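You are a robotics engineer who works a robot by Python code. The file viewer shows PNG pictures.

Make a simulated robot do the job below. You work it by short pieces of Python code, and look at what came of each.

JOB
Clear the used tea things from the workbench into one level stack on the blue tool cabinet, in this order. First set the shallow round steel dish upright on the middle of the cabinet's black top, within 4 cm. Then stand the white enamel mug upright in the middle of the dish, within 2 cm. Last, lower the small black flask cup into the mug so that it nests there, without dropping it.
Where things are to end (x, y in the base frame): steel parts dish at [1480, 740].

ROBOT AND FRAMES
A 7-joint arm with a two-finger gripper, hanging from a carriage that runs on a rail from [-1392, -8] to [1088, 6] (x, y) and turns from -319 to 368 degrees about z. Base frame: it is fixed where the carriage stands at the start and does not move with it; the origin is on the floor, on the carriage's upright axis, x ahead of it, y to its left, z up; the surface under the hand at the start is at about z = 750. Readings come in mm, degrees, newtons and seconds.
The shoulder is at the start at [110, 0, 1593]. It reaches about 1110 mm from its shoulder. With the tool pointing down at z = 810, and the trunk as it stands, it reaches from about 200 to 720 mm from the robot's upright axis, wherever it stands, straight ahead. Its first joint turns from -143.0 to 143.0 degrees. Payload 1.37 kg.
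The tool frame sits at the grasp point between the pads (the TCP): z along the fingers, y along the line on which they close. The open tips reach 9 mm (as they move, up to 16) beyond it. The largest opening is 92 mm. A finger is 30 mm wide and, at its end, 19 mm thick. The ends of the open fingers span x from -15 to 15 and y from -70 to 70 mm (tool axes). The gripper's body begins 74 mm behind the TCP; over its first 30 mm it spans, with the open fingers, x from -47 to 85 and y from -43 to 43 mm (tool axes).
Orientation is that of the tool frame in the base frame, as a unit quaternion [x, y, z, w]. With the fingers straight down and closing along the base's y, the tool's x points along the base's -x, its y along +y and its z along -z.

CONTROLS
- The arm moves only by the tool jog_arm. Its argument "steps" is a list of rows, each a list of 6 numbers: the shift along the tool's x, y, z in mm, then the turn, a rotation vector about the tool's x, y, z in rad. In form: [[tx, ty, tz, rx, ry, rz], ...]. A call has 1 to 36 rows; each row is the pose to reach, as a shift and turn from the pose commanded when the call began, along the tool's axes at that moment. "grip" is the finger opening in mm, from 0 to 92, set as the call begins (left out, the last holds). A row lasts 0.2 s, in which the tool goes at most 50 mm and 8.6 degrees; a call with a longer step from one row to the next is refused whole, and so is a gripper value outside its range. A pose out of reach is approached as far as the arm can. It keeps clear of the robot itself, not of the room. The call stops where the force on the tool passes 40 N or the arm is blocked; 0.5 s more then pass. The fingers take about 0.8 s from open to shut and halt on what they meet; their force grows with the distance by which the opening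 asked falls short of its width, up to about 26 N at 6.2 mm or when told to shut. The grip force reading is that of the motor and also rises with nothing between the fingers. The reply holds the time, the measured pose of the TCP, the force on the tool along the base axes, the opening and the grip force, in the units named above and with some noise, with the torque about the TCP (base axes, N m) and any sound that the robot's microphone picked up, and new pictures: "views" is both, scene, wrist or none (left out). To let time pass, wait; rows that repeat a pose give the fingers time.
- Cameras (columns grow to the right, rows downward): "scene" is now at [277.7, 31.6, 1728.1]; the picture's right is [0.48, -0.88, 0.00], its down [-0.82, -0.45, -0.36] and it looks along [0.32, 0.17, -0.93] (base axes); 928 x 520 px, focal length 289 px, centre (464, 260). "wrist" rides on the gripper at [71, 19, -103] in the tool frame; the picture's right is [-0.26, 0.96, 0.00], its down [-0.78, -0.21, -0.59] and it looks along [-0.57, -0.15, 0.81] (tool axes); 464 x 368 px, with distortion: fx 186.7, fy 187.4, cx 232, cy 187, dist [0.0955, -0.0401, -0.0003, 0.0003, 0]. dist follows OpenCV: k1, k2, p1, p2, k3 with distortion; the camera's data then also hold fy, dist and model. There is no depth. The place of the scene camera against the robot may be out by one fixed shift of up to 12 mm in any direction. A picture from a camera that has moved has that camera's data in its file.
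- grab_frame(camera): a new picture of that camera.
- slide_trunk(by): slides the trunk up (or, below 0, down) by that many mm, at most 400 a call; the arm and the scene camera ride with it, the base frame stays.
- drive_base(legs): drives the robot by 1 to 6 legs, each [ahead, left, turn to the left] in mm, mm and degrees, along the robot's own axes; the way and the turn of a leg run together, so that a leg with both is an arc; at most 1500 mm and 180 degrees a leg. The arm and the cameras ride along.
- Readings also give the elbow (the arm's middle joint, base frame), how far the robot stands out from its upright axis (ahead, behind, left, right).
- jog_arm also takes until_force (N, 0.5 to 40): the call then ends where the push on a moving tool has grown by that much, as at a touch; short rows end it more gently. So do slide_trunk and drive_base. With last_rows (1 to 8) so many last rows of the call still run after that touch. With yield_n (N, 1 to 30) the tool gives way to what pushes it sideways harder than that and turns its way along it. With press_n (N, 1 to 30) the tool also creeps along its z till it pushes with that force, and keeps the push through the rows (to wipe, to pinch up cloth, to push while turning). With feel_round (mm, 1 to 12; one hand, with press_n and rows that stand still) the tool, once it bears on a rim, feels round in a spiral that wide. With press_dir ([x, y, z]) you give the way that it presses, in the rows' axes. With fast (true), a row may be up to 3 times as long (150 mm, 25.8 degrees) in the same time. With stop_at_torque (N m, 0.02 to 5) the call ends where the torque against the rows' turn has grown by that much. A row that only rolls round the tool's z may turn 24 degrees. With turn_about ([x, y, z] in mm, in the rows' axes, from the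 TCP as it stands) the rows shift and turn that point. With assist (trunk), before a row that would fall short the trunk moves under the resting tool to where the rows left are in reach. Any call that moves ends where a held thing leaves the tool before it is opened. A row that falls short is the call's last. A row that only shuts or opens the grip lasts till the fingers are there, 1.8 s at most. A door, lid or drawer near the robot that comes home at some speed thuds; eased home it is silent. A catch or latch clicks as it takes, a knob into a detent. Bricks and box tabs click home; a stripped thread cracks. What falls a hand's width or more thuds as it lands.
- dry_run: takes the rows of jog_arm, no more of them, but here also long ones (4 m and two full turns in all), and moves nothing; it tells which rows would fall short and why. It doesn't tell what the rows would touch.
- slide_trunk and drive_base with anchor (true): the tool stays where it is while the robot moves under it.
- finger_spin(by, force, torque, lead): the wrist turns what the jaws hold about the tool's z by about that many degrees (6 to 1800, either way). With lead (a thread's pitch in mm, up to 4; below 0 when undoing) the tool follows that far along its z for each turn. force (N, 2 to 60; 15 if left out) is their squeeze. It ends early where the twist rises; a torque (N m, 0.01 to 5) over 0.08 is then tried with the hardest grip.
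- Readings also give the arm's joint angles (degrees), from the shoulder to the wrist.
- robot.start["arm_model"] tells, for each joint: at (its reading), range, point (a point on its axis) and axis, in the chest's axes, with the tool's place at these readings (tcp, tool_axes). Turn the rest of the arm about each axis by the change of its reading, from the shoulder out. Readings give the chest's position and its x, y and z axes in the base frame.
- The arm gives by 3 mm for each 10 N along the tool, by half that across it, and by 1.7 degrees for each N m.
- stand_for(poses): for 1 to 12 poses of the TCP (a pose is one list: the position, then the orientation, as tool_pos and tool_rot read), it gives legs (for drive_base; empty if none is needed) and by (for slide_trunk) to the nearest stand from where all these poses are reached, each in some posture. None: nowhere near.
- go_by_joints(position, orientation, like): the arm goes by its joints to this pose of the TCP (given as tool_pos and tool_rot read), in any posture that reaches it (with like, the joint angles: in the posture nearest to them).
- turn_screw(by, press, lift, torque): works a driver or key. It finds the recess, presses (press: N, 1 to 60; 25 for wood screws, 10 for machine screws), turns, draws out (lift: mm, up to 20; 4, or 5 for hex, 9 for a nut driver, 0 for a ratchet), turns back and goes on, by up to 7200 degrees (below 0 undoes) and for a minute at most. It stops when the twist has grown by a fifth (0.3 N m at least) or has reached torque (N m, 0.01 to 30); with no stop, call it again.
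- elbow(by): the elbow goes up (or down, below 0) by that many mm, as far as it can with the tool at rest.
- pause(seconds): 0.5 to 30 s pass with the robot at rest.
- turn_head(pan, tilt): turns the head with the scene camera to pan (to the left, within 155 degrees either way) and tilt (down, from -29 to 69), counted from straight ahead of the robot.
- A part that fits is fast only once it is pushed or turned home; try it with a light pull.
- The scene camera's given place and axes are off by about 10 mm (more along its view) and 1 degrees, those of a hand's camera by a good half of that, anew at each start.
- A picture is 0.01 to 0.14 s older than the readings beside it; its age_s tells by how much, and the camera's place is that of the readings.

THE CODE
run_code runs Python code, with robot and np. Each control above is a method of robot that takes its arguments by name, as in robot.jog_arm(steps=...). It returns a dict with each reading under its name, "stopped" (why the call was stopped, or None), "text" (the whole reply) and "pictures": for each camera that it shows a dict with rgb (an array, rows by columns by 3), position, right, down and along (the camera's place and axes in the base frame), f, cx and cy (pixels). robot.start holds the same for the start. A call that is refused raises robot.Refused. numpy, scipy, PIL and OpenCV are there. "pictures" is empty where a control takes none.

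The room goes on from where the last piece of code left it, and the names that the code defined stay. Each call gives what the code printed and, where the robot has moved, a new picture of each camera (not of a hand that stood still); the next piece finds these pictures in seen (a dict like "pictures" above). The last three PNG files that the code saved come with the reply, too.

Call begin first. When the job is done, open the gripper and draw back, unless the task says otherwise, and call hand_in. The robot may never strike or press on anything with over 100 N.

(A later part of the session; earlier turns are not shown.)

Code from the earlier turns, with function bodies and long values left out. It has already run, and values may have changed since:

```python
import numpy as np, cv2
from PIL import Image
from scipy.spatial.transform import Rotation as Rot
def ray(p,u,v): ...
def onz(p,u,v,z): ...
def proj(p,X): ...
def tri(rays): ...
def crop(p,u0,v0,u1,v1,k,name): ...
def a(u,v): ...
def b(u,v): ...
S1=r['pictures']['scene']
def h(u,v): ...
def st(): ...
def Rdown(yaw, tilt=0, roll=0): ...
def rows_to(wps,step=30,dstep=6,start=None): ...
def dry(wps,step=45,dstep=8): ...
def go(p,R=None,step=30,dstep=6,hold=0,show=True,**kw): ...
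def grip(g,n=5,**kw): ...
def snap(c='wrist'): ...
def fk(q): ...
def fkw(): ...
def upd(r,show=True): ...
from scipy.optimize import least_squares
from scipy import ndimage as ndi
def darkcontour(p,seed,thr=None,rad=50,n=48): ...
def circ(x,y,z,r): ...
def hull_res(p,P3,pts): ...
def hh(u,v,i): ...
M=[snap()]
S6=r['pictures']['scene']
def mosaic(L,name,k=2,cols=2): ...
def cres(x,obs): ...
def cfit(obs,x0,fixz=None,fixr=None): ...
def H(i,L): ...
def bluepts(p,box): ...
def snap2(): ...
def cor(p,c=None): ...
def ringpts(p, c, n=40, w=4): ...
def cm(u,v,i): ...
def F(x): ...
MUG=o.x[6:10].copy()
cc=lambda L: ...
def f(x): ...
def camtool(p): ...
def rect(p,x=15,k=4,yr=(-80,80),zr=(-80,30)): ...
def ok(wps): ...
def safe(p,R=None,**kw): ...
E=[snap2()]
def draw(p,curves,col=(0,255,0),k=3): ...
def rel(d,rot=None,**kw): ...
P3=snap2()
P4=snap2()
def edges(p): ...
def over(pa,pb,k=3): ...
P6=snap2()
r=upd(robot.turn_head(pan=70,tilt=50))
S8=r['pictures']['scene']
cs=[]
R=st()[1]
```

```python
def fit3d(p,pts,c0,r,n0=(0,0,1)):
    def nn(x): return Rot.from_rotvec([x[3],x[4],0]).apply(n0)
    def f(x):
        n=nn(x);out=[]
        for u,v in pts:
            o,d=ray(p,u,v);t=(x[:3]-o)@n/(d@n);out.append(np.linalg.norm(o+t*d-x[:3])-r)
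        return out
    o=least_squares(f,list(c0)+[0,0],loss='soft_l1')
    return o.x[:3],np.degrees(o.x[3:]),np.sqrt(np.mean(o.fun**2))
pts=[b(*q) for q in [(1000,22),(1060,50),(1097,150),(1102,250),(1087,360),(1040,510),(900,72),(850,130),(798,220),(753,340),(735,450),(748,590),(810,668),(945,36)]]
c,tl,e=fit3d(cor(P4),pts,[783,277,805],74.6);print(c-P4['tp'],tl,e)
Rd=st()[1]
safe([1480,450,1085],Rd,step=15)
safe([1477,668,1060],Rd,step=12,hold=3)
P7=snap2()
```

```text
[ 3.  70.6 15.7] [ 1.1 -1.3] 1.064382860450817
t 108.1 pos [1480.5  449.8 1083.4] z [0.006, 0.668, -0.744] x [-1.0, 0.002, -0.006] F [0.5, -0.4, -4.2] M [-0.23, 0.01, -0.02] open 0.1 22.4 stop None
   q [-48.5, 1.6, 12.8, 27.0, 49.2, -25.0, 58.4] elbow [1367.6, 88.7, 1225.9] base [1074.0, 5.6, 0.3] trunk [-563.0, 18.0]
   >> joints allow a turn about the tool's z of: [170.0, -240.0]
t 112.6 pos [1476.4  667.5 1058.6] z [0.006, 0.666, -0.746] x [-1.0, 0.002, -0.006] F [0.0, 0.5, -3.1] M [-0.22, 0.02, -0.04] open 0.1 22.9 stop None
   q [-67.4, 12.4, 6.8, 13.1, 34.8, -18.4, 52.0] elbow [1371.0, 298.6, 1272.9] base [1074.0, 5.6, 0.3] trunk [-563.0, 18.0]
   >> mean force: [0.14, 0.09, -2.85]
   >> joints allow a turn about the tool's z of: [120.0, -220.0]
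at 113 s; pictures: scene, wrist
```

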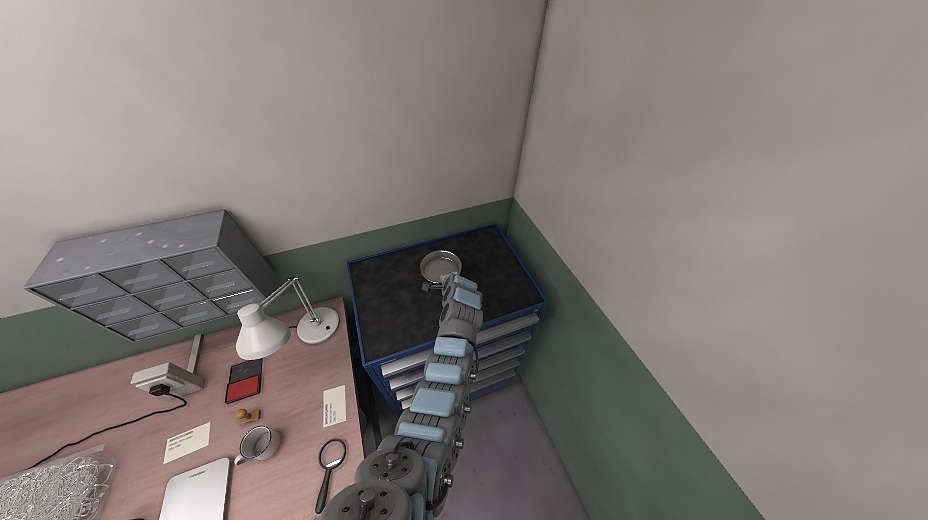

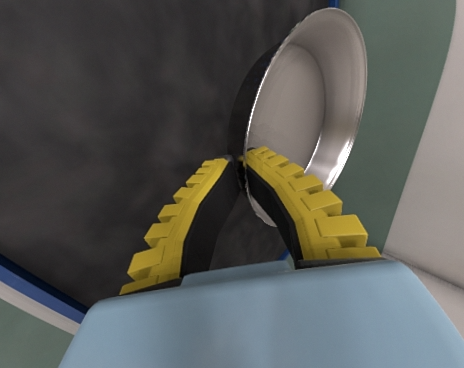

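```python
r=safe([1477,670,1020],Rd,step=4,until_force=3)
if not r['stopped']:
    r=safe([1477,670,965],Rd,step=1.6,until_force=3)
upd(robot.pause(seconds=1))
P8=snap2();Image.fromarray(over(P7,P8,2)).save('a.png')
```

```text
t 115.0 pos [1476.5  670.6 1021.5] z [0.006, 0.668, -0.744] x [-1.0, 0.004, -0.005] F [0.1, -0.3, -2.8] M [-0.22, 0.05, 0.01] open 0.1 22.5 stop None
   q [-65.6, 13.6, 5.0, 9.8, 36.2, -15.6, 44.7] elbow [1372.0, 311.8, 1268.5] base [1074.0, 5.6, 0.3] trunk [-563.0, 18.0]
   >> joints allow a turn about the tool's z of: [210.0, -210.0]
t 119.9 pos [1477.3  670.3  988.9] z [0.006, 0.668, -0.744] x [-1.0, 0.004, -0.005] F [0.3, -0.1, -2.2] M [-0.18, -0.02, 0.0] open 0.1 23.2 stop stopped in row 22: the force on the tool changed by as much as was asked; the commanded pose now lies on the row's line, as far along as the tool got
   q [-62.2, 15.0, 2.6, 6.3, 38.5, -12.8, 36.2] elbow [1373.7, 321.3, 1266.8] base [1074.0, 5.6, 0.3] trunk [-563.0, 18.0]
   >> joints allow a turn about the tool's z of: [190.0, -200.0]
   >> stopped in row 22: the force on the tool changed by as much as was asked; the commanded pose now lies on the row's line, as far along as the tool got
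t 120.9 pos [1478.2  670.   988.2] z [0.006, 0.668, -0.744] x [-1.0, 0.004, -0.005] F [-1.0, -0.5, -3.1] M [-0.2, 0.01, 0.0] open 0.1 23.3 stop None
   q [-62.0, 15.1, 2.5, 6.1, 38.7, -12.7, 35.7] elbow [1374.1, 317.9, 1269.3] base [1074.0, 5.6, 0.3] trunk [-563.0, 18.0]
   >> mean force: [-0.95, -0.19, -2.45]
at 121 s; pictures: scene, wrist, a.png
```

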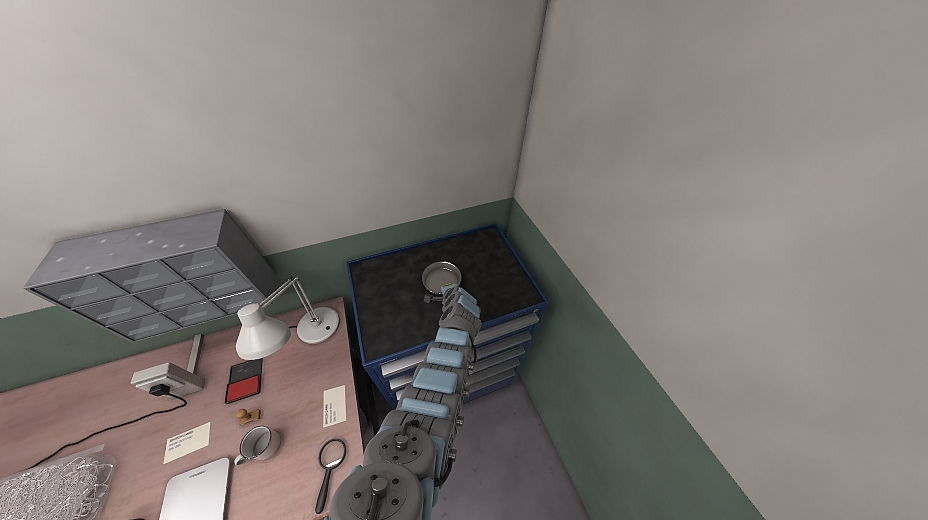

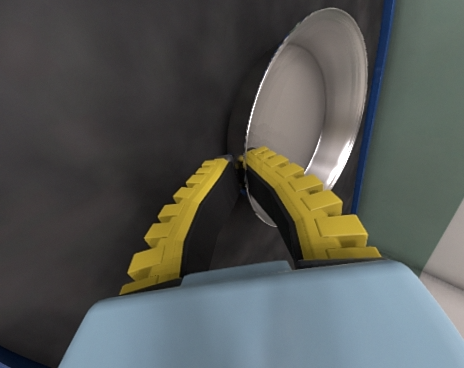

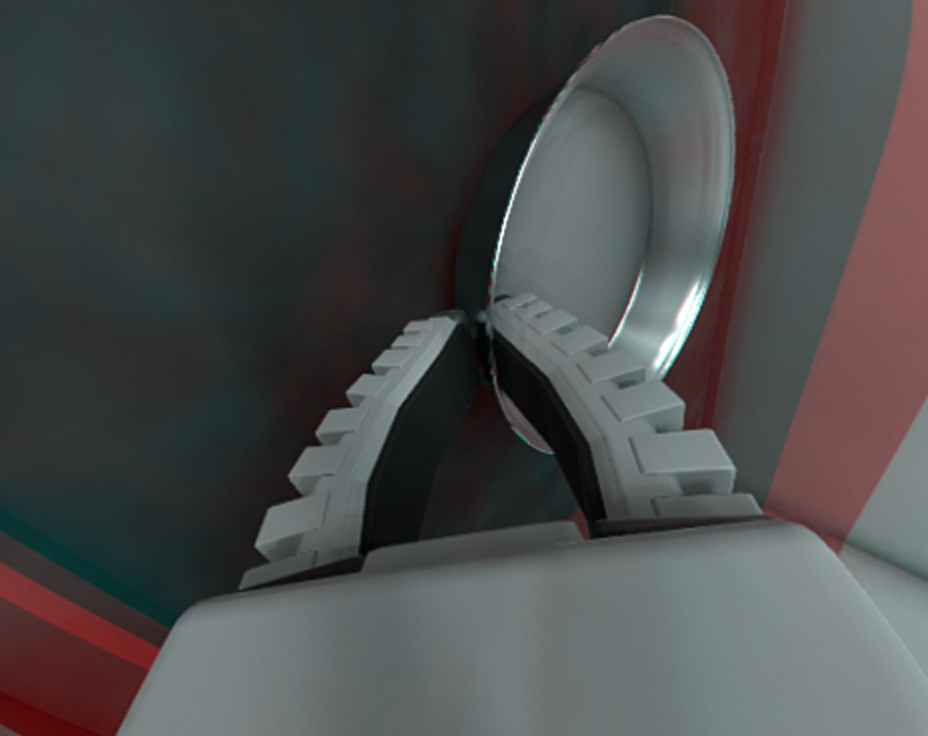

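```python
def nudge(d,hold=3,**kw):
    R=st()[1];v=R.inv().apply(np.array(d,float)).tolist()
    return upd(robot.jog_arm(steps=[v+[0,0,0]]*hold,**kw))
for i in range(4):
    r=nudge([0,0,-0.8],hold=4)
    if r['mean force'][2]>-0.5: break
```

```text
t 121.8 pos [1478.3  670.   988.2] z [0.006, 0.668, -0.744] x [-1.0, 0.004, -0.005] F [0.6, 0.4, -1.5] M [-0.2, 0.01, 0.03] open 0.1 22.9 stop None
   q [-62.0, 15.1, 2.5, 6.1, 38.7, -12.7, 35.7] elbow [1371.1, 324.1, 1268.9] base [1074.0, 5.6, 0.3] trunk [-563.0, 18.0]
   >> mean force: [-0.33, -0.01, -2.48]
   >> joints allow a turn about the tool's z of: [190.0, -200.0]
t 122.7 pos [1477.1  669.   988.1] z [0.006, 0.67, -0.742] x [-1.0, 0.004, -0.005] F [0.2, -0.2, -0.6] M [-0.15, 0.0, -0.02] open 0.1 23.4 stop None
   q [-61.9, 15.0, 2.5, 6.2, 38.7, -12.7, 35.7] elbow [1374.3, 316.7, 1265.8] base [1074.0, 5.6, 0.3] trunk [-563.0, 18.0]
   >> mean force: [0.27, -0.35, -0.85]
   >> joints allow a turn about the tool's z of: [190.0, -200.0]
t 123.6 pos [1476.3  668.5  986.9] z [0.004, 0.67, -0.742] x [-1.0, 0.001, -0.004] F [-2.2, -0.5, 1.3] M [-0.06, 0.06, 0.05] open 0.1 22.9 stop None
   q [-61.5, 15.0, 2.3, 6.2, 39.0, -12.7, 35.1] elbow [1374.3, 316.7, 1265.8] base [1074.0, 5.6, 0.3] trunk [-563.0, 18.0]
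   >> mean force: [-1.71, -0.87, 2.1]
   >> joints allow a turn about the tool's z of: [190.0, -200.0]
at 124 s; pictures: scene, wrist
```

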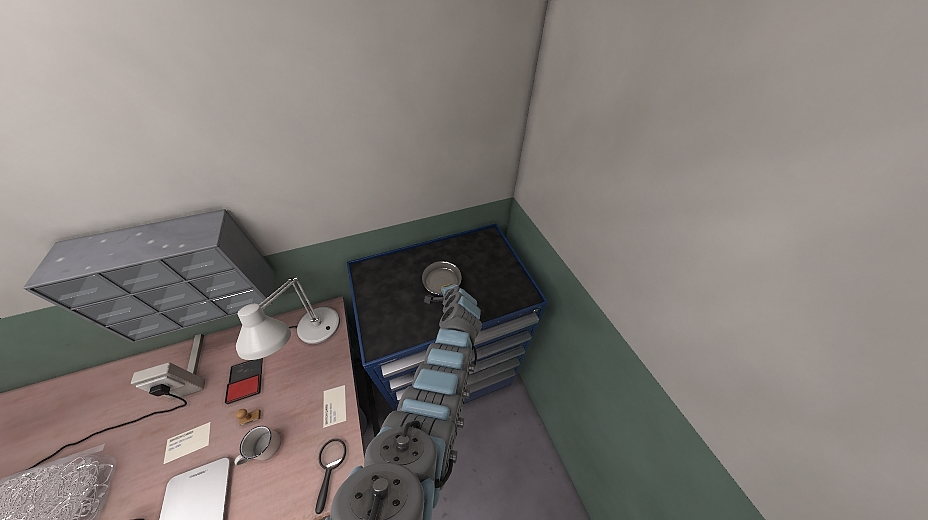

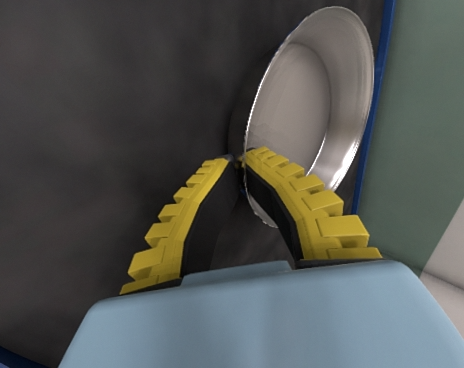

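```python
grip(8,n=4)
nudge([0,-1.5,4],hold=3,grip=14)
rel([0,-14,35],step=4,until_force=4)
rel([0,-10,60],step=15,grip=40,hold=2)
P9=snap2()
mosaic([draw(P9,[circ(1480,740,1001,74.6)],k=2)],'a.png',k=1,cols=1)
```

```text
t 125.8 pos [1478.   669.   988.8] z [0.007, 0.668, -0.744] x [-1.0, 0.006, -0.004] F [0.2, 0.1, 0.4] M [-0.01, -0.03, 0.02] open 9.1 3.5 stop None
   q [-62.0, 14.9, 2.5, 6.4, 38.6, -12.8, 36.1] elbow [1375.3, 319.2, 1268.5] base [1074.0, 5.6, 0.3] trunk [-563.0, 18.0]
   >> mean force: [0.1, 0.01, -0.23]
   >> joints allow a turn about the tool's z of: [190.0, -200.0]
t 126.6 pos [1475.3  667.6  990.3] z [0.007, 0.668, -0.744] x [-1.0, 0.006, -0.004] F [0.3, -0.9, -0.5] M [0.02, -0.01, -0.01] open 15.6 3.5 stop None
   q [-62.4, 14.7, 2.8, 6.8, 38.2, -13.1, 37.1] elbow [1373.8, 316.7, 1270.0] base [1074.0, 5.6, 0.3] trunk [-563.0, 18.0]
   >> mean force: [-0.27, -0.1, -0.11]
   >> joints allow a turn about the tool's z of: [200.0, -210.0]
t 129.1 pos [1475.8  652.8 1026.3] z [0.007, 0.668, -0.744] x [-1.0, 0.006, -0.004] F [0.3, -0.2, 0.6] M [0.0, -0.02, -0.03] open 15.6 3.3 stop None
   q [-64.6, 12.0, 5.2, 12.3, 34.8, -17.0, 47.9] elbow [1364.9, 290.1, 1256.9] base [1074.0, 5.6, 0.3] trunk [-563.0, 18.0]
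   >> joints allow a turn about the tool's z of: [120.0, -220.0]
t 130.7 pos [1476.7  643.1 1085.4] z [0.007, 0.668, -0.744] x [-1.0, 0.006, -0.004] F [0.5, -0.3, 0.4] M [-0.03, 0.01, -0.02] open 40.7 2.4 stop None
   q [-63.8, 10.5, 6.1, 17.1, 32.1, -21.4, 56.7] elbow [1371.6, 269.9, 1265.1] base [1074.0, 5.6, 0.3] trunk [-563.0, 18.0]
   >> mean force: [0.04, -0.25, 0.61]
   >> joints allow a turn about the tool's z of: [130.0, -230.0]
at 131 s; pictures: scene, wrist, a.png
```

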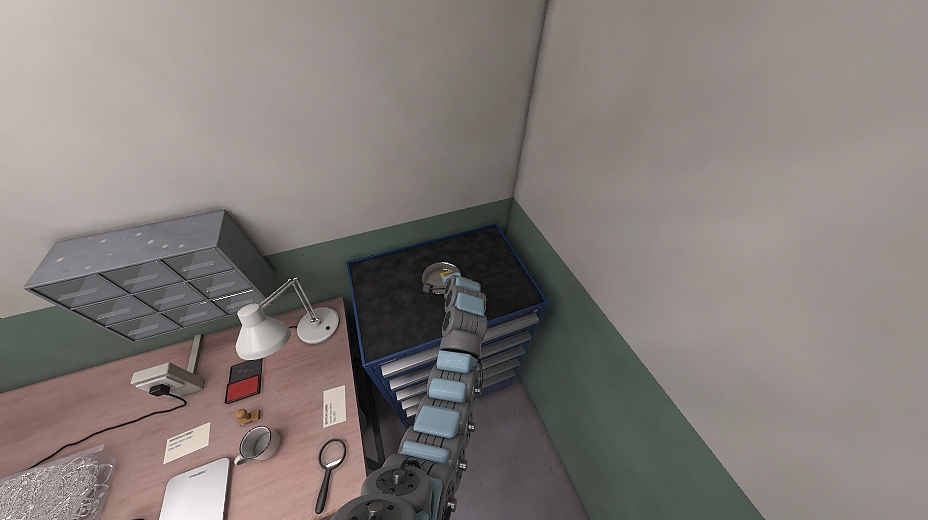

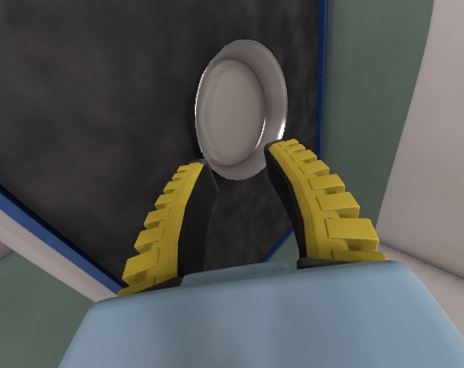

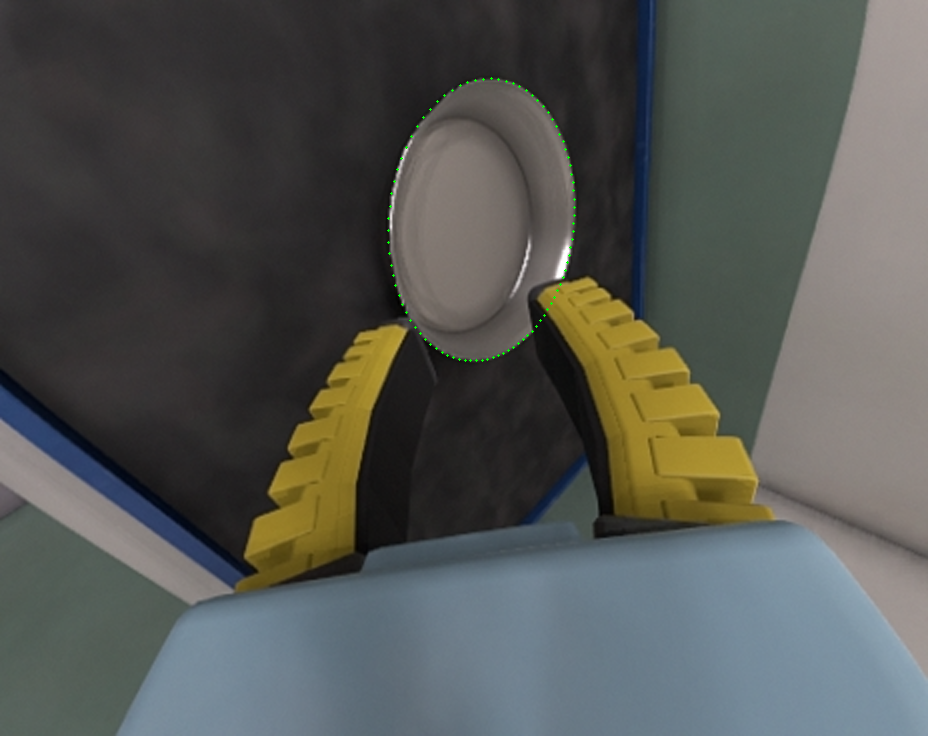

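```python
q=cor(P9)
print('back',onz(q,*h(652,100),973),onz(q,*h(645,280),973),'front',onz(q,*h(60,440),973),onz(q,*h(200,565),973),'right',onz(q,*h(560,495),973))
def rectw(p,o,e1,e2,r1,r2,k=4):
    a_=np.arange(r1[0],r1[1],1/k);b_=np.arange(r2[1],r2[0],-1/k)
    A,B=np.meshgrid(a_,b_);P=np.array(o)+A[...,None]*np.array(e1)+B[...,None]*np.array(e2)
    U=proj(cor(p),P.reshape(-1,3)).reshape(A.shape+(2,)).astype(np.float32)
    im=cv2.remap(p['rgb'],U[...,0],U[...,1],cv2.INTER_CUBIC).copy()
    for y in range(int(np.ceil(r1[0]/10))*10,r1[1],10): im[::4,int((y-r1[0])*k)]=(0,255,255) if y==0 else (255,255,255)
    for z in range(int(np.floor(r2[0]/10))*10+10,r2[1]+1,10): im[int((r2[1]-z)*k),::4]=(0,255,255) if z==0 else (255,255,255)
    return im
Hd=tri([ray(cor(M[0]),*hh(598,160,0)),ray(cor(M[1]),*hh(1388,298,1)),ray(cor(M[2]),*hh(422,922,2)),ray(cor(M[3]),*hh(1398,750,3))])[0]
e1=Hd-np.array([MUG[0],MUG[1],Hd[2]]);print(Hd,np.linalg.norm(e1),np.degrees(np.arctan2(e1[1],e1[0])));e1/=np.linalg.norm(e1)
mosaic([rectw(p,[MUG[0],MUG[1],750],e1,[0,0,1],(-55,95),(-15,100)) for p in (E[0],E[1],E[2],M[5])],'a.png',k=1.4)
```

```text
back [1458.   963.5  973. ] [1621.6  966.6  973. ] front [1472.9  523.7  973. ] [1563.3  518.2  973. ] right [1812.5  781.5  973. ]
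[709.6 422.8 797.8] 72.18786407760881 -153.11117093197905
at 131 s; pictures: a.png
```

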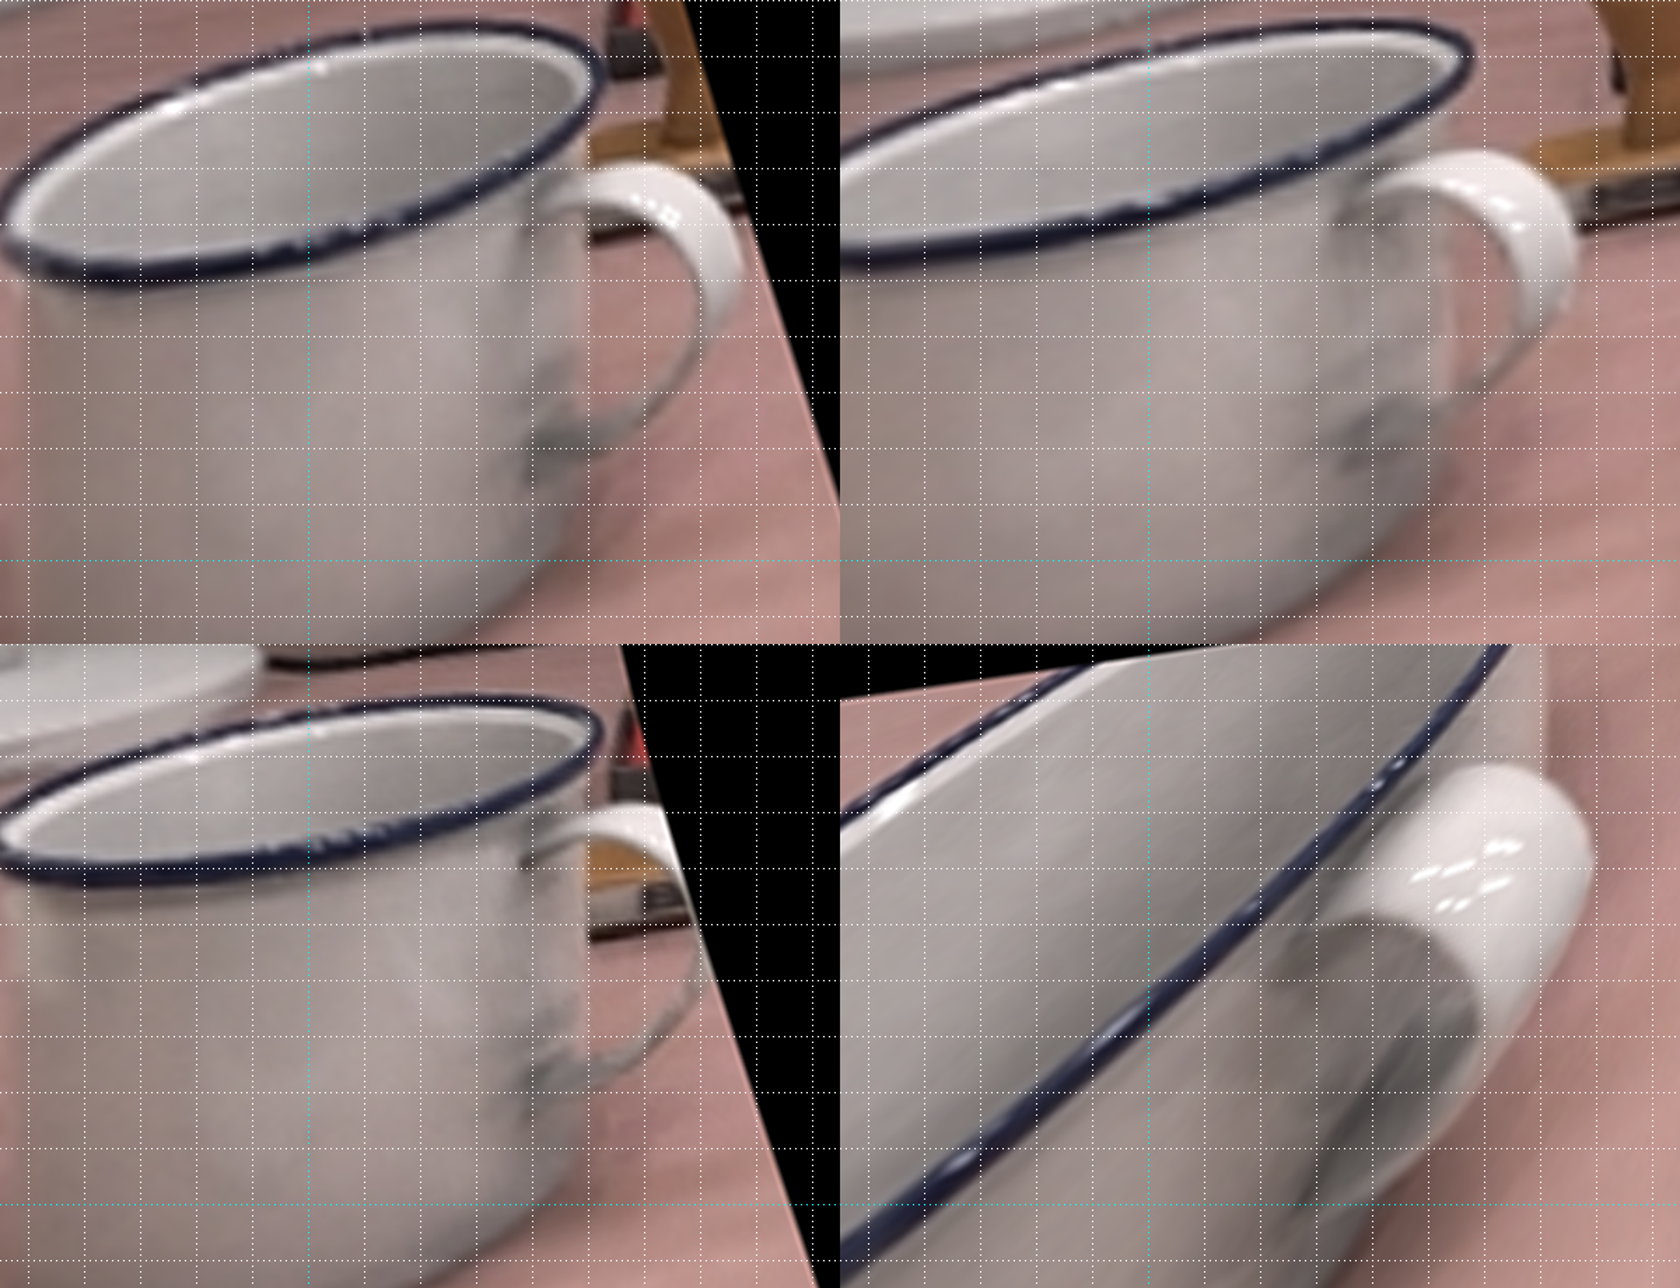

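```python
Rm=Rdown(0,0,-22)
safe([1520,330,1090],Rdown(0,0,-35),step=25,grip=28)
upd(robot.drive_base(legs=[[-700,0,0]]))
upd(robot.slide_trunk(by=-160))
print(ok([([774,400,900],Rm),([774,415,812],Rm),([774,415,900],Rm),([780,300,930],Rm)]))
safe([774,400,890],Rm,step=15,hold=3)
Q1=snap2()
def mugfit(p,c0,w=6):
    q=cor(p);c=np.array(c0,float)
    for ww in (w,3):
        pts=ringpts(q,c,n=72,w=ww);c,e=cfit([(q,pts)],c,fixz=c0[2])
    return c,e,len(pts)
print(mugfit(Q1,MUG))
mosaic([draw(Q1,[circ(*MUG)],k=2)],'a.png',k=1,cols=1)
```

```text
t 133.8 pos [1522.7  330.  1090.4] z [-0.002, 0.578, -0.816] x [-1.0, -0.006, -0.002] F [-0.1, 0.6, -0.1] M [0.0, 0.05, -0.01] open 28.9 3.3 stop None
   q [-30.2, 1.0, 14.4, 29.3, 56.8, -30.1, 50.3] elbow [1383.9, 13.9, 1240.4] base [1074.0, 5.6, 0.3] trunk [-563.0, 18.0]
   >> joints allow a turn about the tool's z of: [180.0, -230.0]
t 137.7 pos [ 815.8  328.4 1090.8] z [-0.006, 0.576, -0.817] x [-1.0, -0.012, -0.002] F [0.0, 0.3, 0.1] M [0.01, 0.01, 0.02] open 28.9 2.8 stop None
   q [-30.2, 1.1, 14.4, 29.3, 56.8, -30.1, 50.4] elbow [677.4, 12.4, 1239.3] base [364.6, 2.5, 0.7] trunk [-564.0, 17.0]
t 140.2 pos [816.2 328.6 930.4] z [-0.007, 0.576, -0.817] x [-1.0, -0.011, 0.001] F [0.2, -0.5, 0.2] M [-0.01, 0.03, -0.01] open 28.9 2.7 stop None
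   q [-30.2, 1.0, 14.3, 29.3, 56.7, -30.1, 50.2] elbow [676.2, 11.5, 1080.9] base [364.4, 2.4, 0.7] trunk [-404.0, 177.0]
True
t 142.2 pos [773.2 398.8 888.7] z [0.006, 0.377, -0.926] x [-1.0, 0.003, -0.006] F [0.0, 0.0, -0.2] M [0.0, 0.02, -0.03] open 28.9 2.9 stop None
   q [-50.7, 2.6, 12.6, 27.4, 38.4, -31.9, 63.4] elbow [667.0, 102.7, 1078.6] base [364.4, 2.4, 0.7] trunk [-404.0, 177.0]
   >> mean force: [0.03, 0.12, -0.21]
   >> joints allow a turn about the tool's z of: [160.0, -250.0]
(array([773.3, 457.6, 826. ,  43.1]), 0.19, 57)
at 142 s; pictures: scene, wrist, a.png
```

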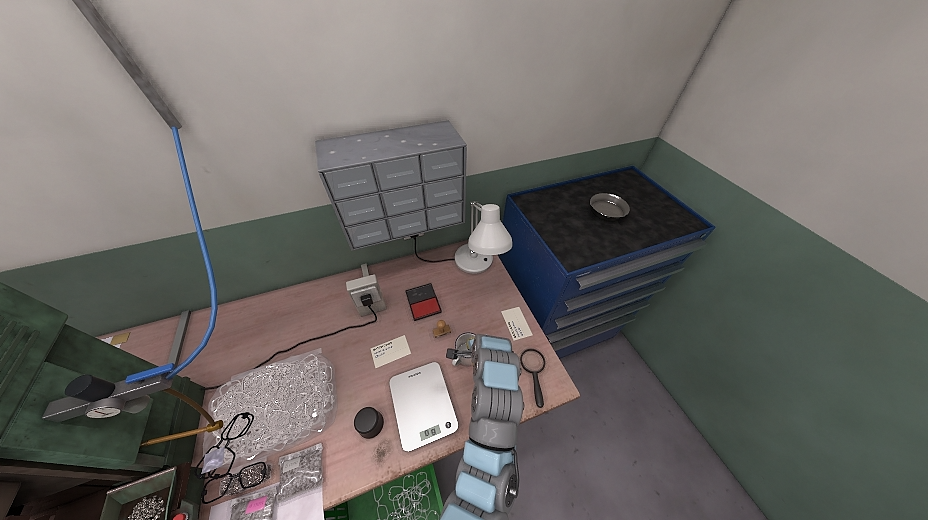

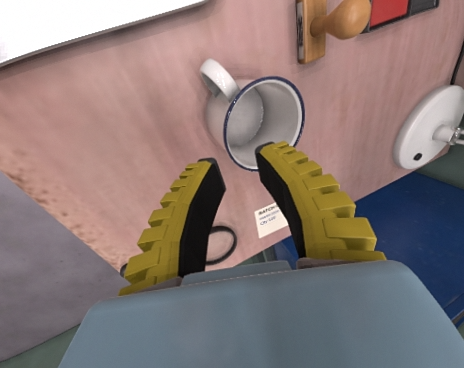

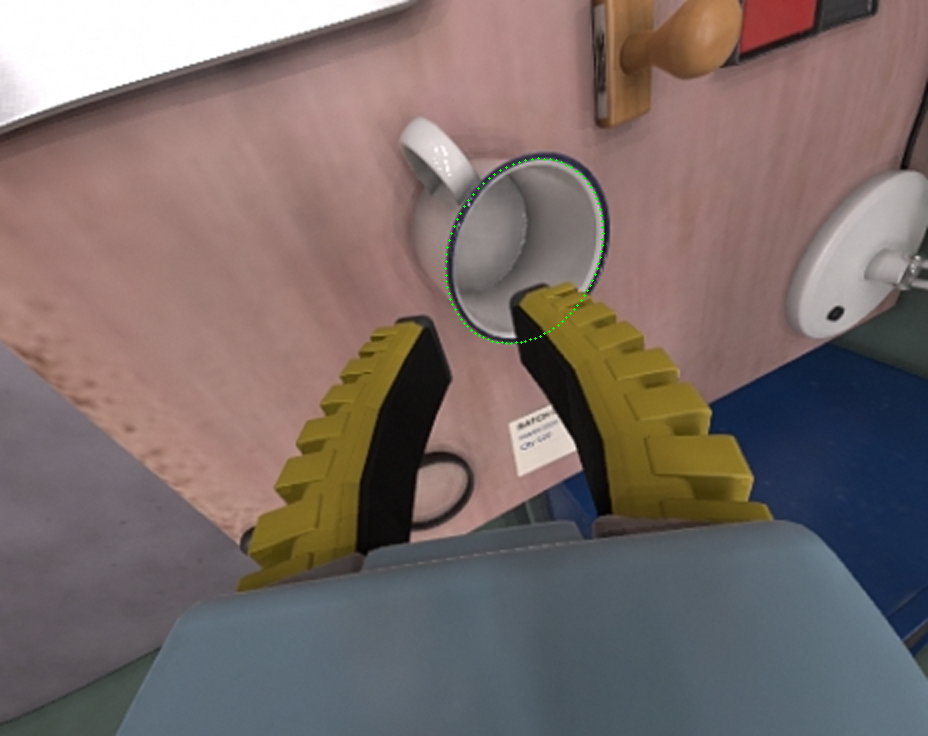

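```python
safe([773.5,413,850],Rm,step=10,hold=2)
Q2=snap2();print(mugfit(Q2,MUG))
safe([773.5,415.5,812],Rm,step=4,until_force=3,hold=2)
Q3=snap2();m,e,n=mugfit(Q3,MUG);print(m,e,n,m[:3]-Q3['tp'])
mosaic([draw(Q2,[circ(*MUG)],k=2),draw(Q3,[circ(*m)],k=2)],'a.png',k=1)
```

```text
t 143.7 pos [772.7 413.9 850.5] z [-0.002, 0.373, -0.928] x [-1.0, 0.002, 0.002] F [-0.1, 0.8, -0.6] M [-0.02, 0.0, 0.03] open 28.9 2.8 stop None
   q [-55.9, 3.0, 13.0, 24.7, 37.5, -29.2, 61.8] elbow [667.7, 114.6, 1069.4] base [364.4, 2.4, 0.7] trunk [-404.0, 177.0]
   >> mean force: [-0.1, -0.05, -0.37]
   >> joints allow a turn about the tool's z of: [160.0, -240.0]
(array([773. , 456.8, 826. ,  43. ]), 0.22, 58)
t 146.3 pos [774.9 414.7 812.2] z [0.0, 0.373, -0.928] x [-1.0, 0.0, 0.0] F [0.1, -0.3, 0.6] M [-0.05, -0.03, 0.01] open 28.9 2.4 stop None
   q [-58.2, 3.2, 12.4, 22.4, 36.1, -26.8, 58.6] elbow [663.7, 122.2, 1054.1] base [364.4, 2.4, 0.7] trunk [-404.0, 177.0]
   >> mean force: [-0.21, 0.06, 0.25]
   >> joints allow a turn about the tool's z of: [160.0, -240.0]
[774.5 456.9 826.   43.6] 0.38 56 [-0.4 42.2 13.8]
at 146 s; pictures: scene, wrist, a.png
```

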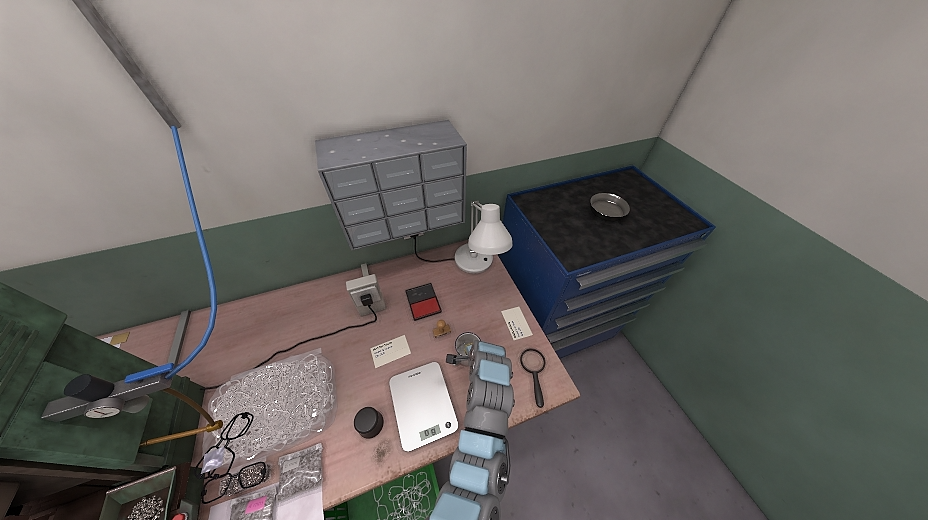

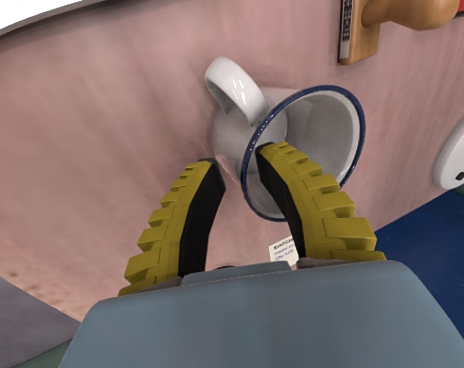

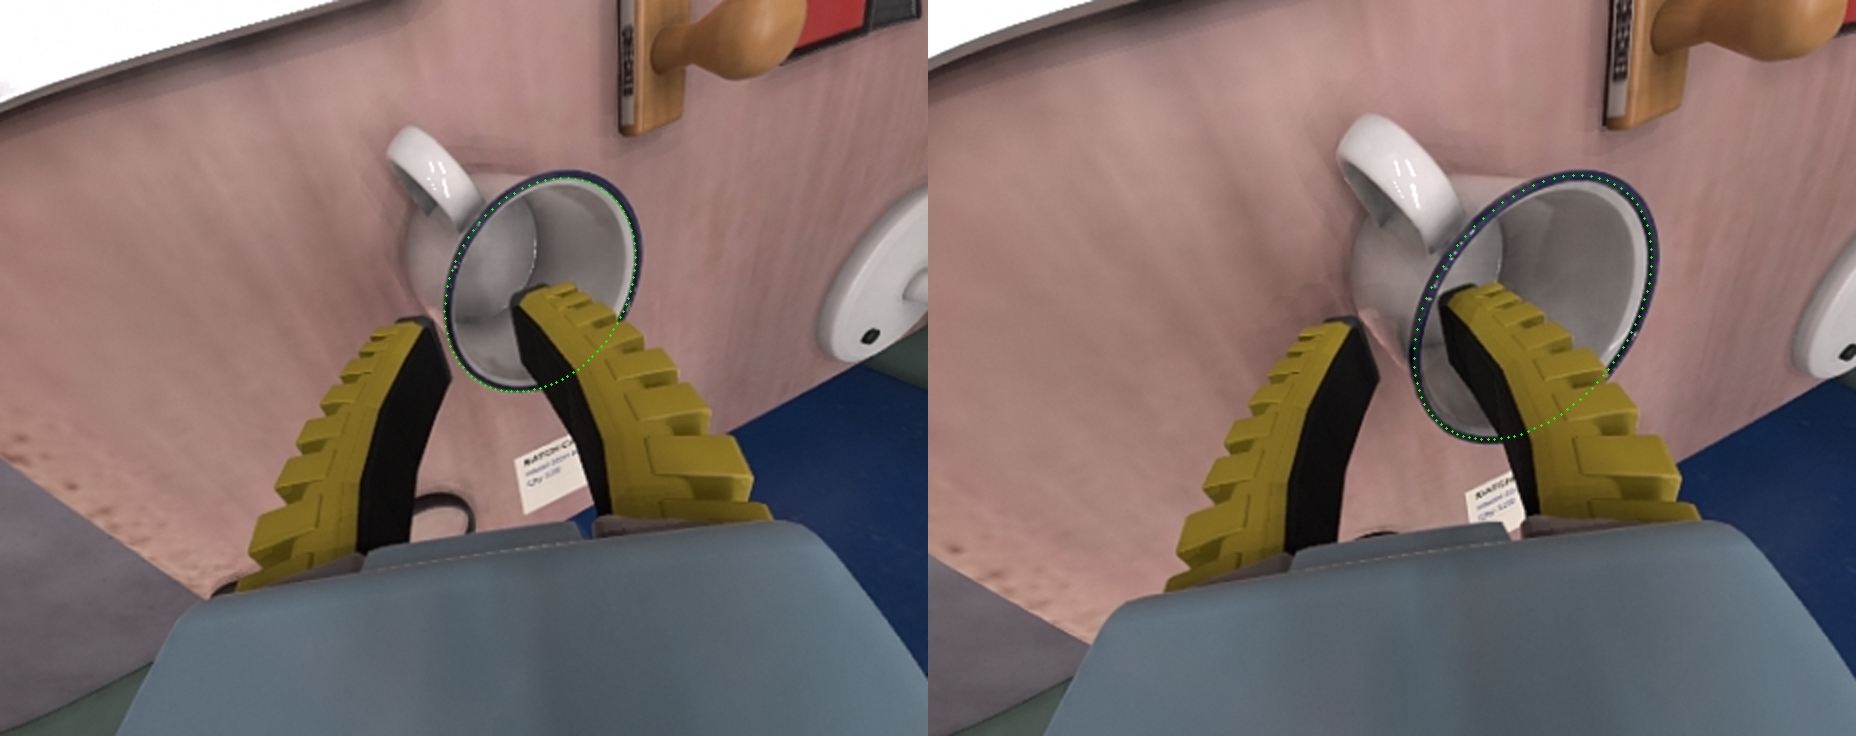

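```python
nudge([0,0.7,0],grip=12)
grip(0,n=4)
Q4=snap2()
rel([0,0,15],step=3,hold=4)
Q5=snap2()
upd(robot.pause(seconds=3))
Q6=snap2()
def rim3d(p,c0):
    q=cor(p);pts=ringpts(q,list(c0)+[43.3],n=72,w=8)
    return fit3d(q,pts,c0,43.4),len(pts)
for p in (Q3,Q4,Q5,Q6):
    (c,tl,e),n=rim3d(p,p['tp']+[-0.4,41.5,13.8]);print(c-p['tp'],tl,round(e,2),n)
mosaic([over(Q3,Q4,2),over(Q4,Q6,2)],'a.png',k=1)
```

```text
t 147.3 pos [774.4 416.8 812.2] z [0.0, 0.373, -0.928] x [-1.0, 0.0, 0.0] F [0.4, -0.1, -0.1] M [0.03, -0.04, 0.0] open 13.1 3.6 stop None
   q [-58.3, 3.2, 12.4, 22.4, 36.1, -26.8, 58.5] elbow [661.4, 123.9, 1057.5] base [364.4, 2.4, 0.7] trunk [-404.0, 177.0]
   >> mean force: [0.46, 0.38, -0.05]
   >> joints allow a turn about the tool's z of: [160.0, -240.0]
t 148.5 pos [774.3 416.8 811.8] z [0.0, 0.371, -0.929] x [-1.0, 0.0, 0.0] F [0.5, 0.1, -0.4] M [-0.06, 0.02, 0.01] open 0.0 22.0 stop None
   q [-58.4, 3.2, 12.4, 22.3, 36.0, -26.8, 58.6] elbow [661.5, 123.0, 1055.9] base [364.4, 2.4, 0.7] trunk [-404.0, 177.0]
   >> mean force: [-0.02, -0.23, 0.0]
   >> joints allow a turn about the tool's z of: [160.0, -240.0]
t 150.4 pos [774.  416.5 828.2] z [0.0, 0.371, -0.929] x [-1.0, 0.0, 0.0] F [0.3, -0.4, -1.3] M [-0.08, -0.01, 0.0] open 0.0 22.6 stop None
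   q [-57.2, 3.2, 12.3, 23.3, 36.1, -27.9, 59.6] elbow [666.6, 123.2, 1059.5] base [364.4, 2.4, 0.7] trunk [-404.0, 177.0]
   >> mean force: [0.01, -0.06, -1.16]
   >> joints allow a turn about the tool's z of: [160.0, -240.0]
t 153.4 pos [774.  416.6 828.3] z [0.0, 0.371, -0.929] x [-1.0, 0.0, 0.0] F [-0.3, 0.6, -0.9] M [-0.08, -0.01, 0.01] open 0.0 22.0 stop None
   q [-57.2, 3.2, 12.3, 23.3, 36.1, -27.9, 59.6] elbow [666.6, 123.2, 1059.5] base [364.4, 2.4, 0.7] trunk [-404.0, 177.0]
   >> mean force: [-0.04, -0.03, -1.28]
[-0.5 42.2 13.8] [ 0.2 -0.8] 0.4 56
[ 3.5 46.3  6.5] [18.9  3.8] 1.0 26
[ 3.4 41.3 18.7] [17.6 -7.8] 0.81 21
[ 4.  43.6 12.7] [15.3 -0.4] 0.7 20
at 153 s; pictures: scene, wrist, a.png
```

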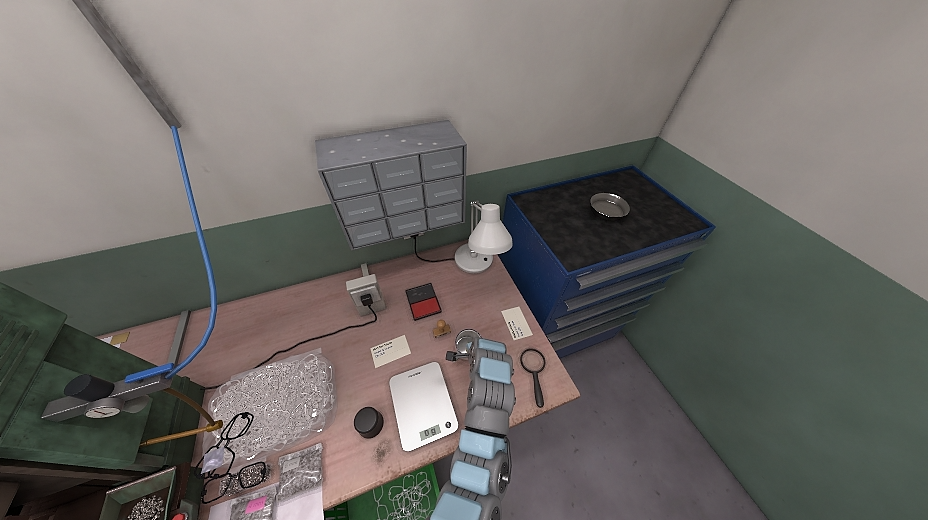

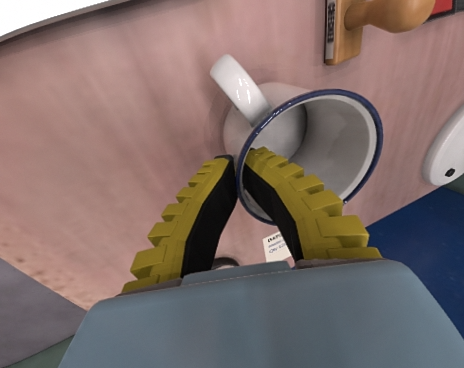

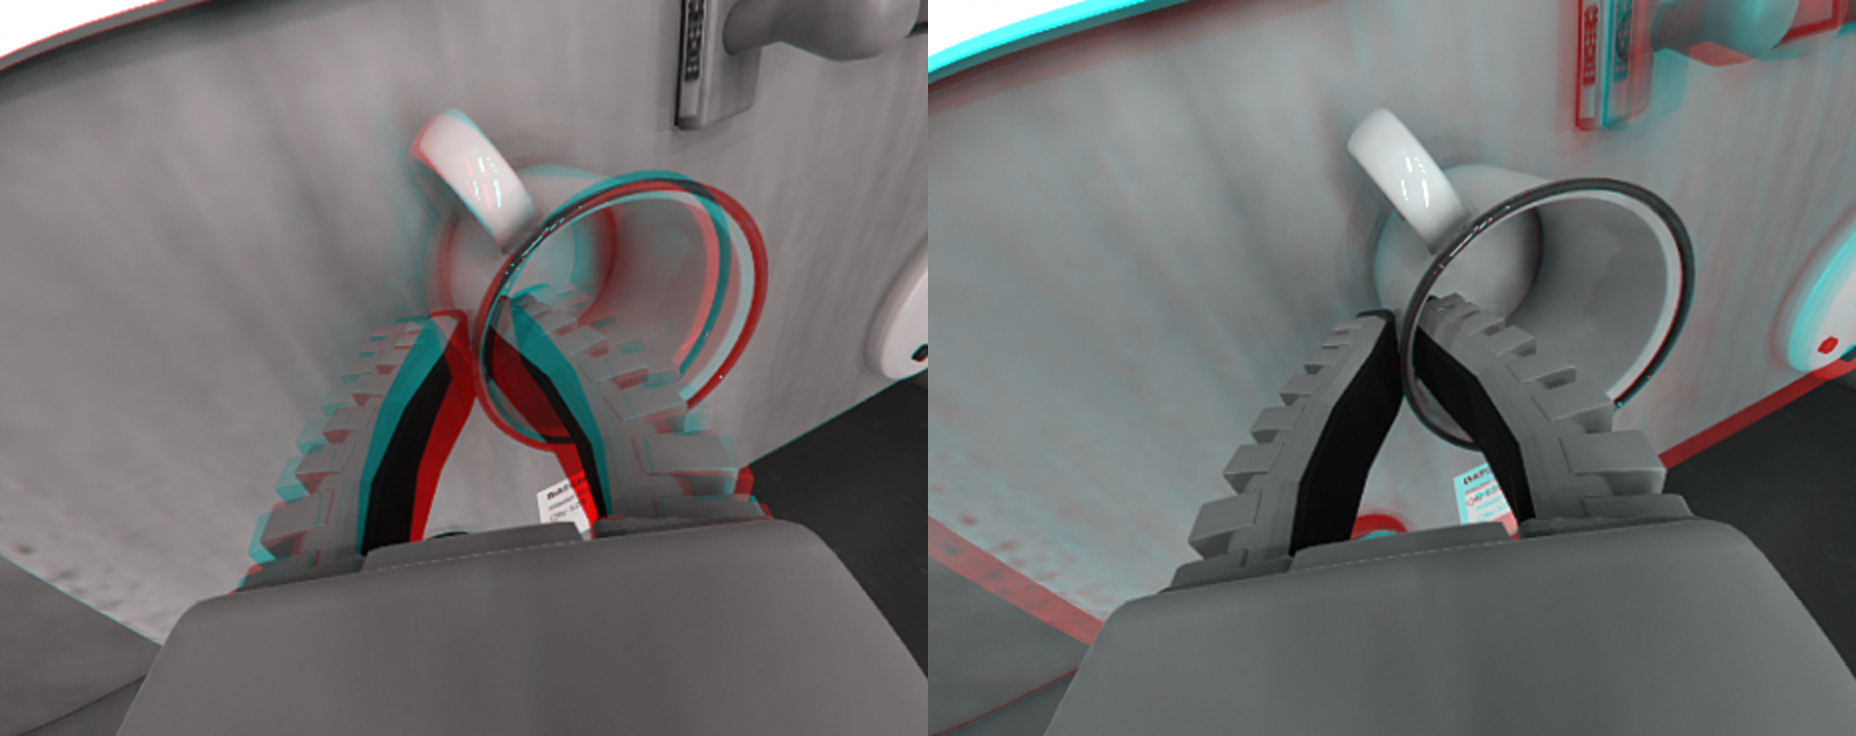

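```python
def circ3(c,tl,r,dz=0):
    Rr=Rot.from_rotvec(np.radians([tl[0],tl[1],0]))
    return c+Rr.apply(circ(0,0,dz,r))
def ring3(q,c,tl,r,w):
    g=q['rgb'].astype(float)[...,0];P=proj(q,circ3(c,tl,r));cen=P.mean(0);out=[]
    for i_,p_ in enumerate(P):
        t=P[(i_+1)%len(P)]-P[i_-1];d=np.array([t[1],-t[0]]);d/=np.linalg.norm(d);ss=np.arange(-w,w+.01,.25)
        U=p_[None]+ss[:,None]*d
        if U.min()<1 or U[:,0].max()>g.shape[1]-2 or U[:,1].max()>g.shape[0]-2: continue
        val=ndi.gaussian_filter1d(ndi.map_coordinates(g,[U[:,1],U[:,0]],order=1),3);i=np.argmin(val)
        if i<3 or i>len(ss)-4: continue
        px=q['rgb'][int(round(U[i,1])),int(round(U[i,0]))].astype(int)
        if px[2]<px[0]+4: continue
        out.append(U[i])
    return np.array(out)
def rim3d(p,c,tl,ws=(12,6,4)):
    q=cor(p)
    for w in ws:
        pts=ring3(q,c,tl,43.4,w);c,tl,e=fit3d(q,pts,c,43.4)
    return c,tl,e,len(pts)
for p in (Q4,Q5,Q6):
    c,tl,e,n=rim3d(p,p['tp']+[0,39,20],[10,0]);print(c-p['tp'],tl,round(e,2),n)
mosaic([draw(Q6,[circ3(c,tl,43.4),circ3(c,tl,37.2,-73),circ3(c,tl,41,-72)],k=3)],'a.png',k=1,cols=1)
```

```text
[ 0.3 36.4 20. ] [190.8 -19.7] 0.36 63
[ 2.1 37.7 19.7] [11.8 -1. ] 0.44 66
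[ 2.1 37.8 19.7] [11.4 -0.8] 0.49 67
at 153 s; pictures: a.png
```

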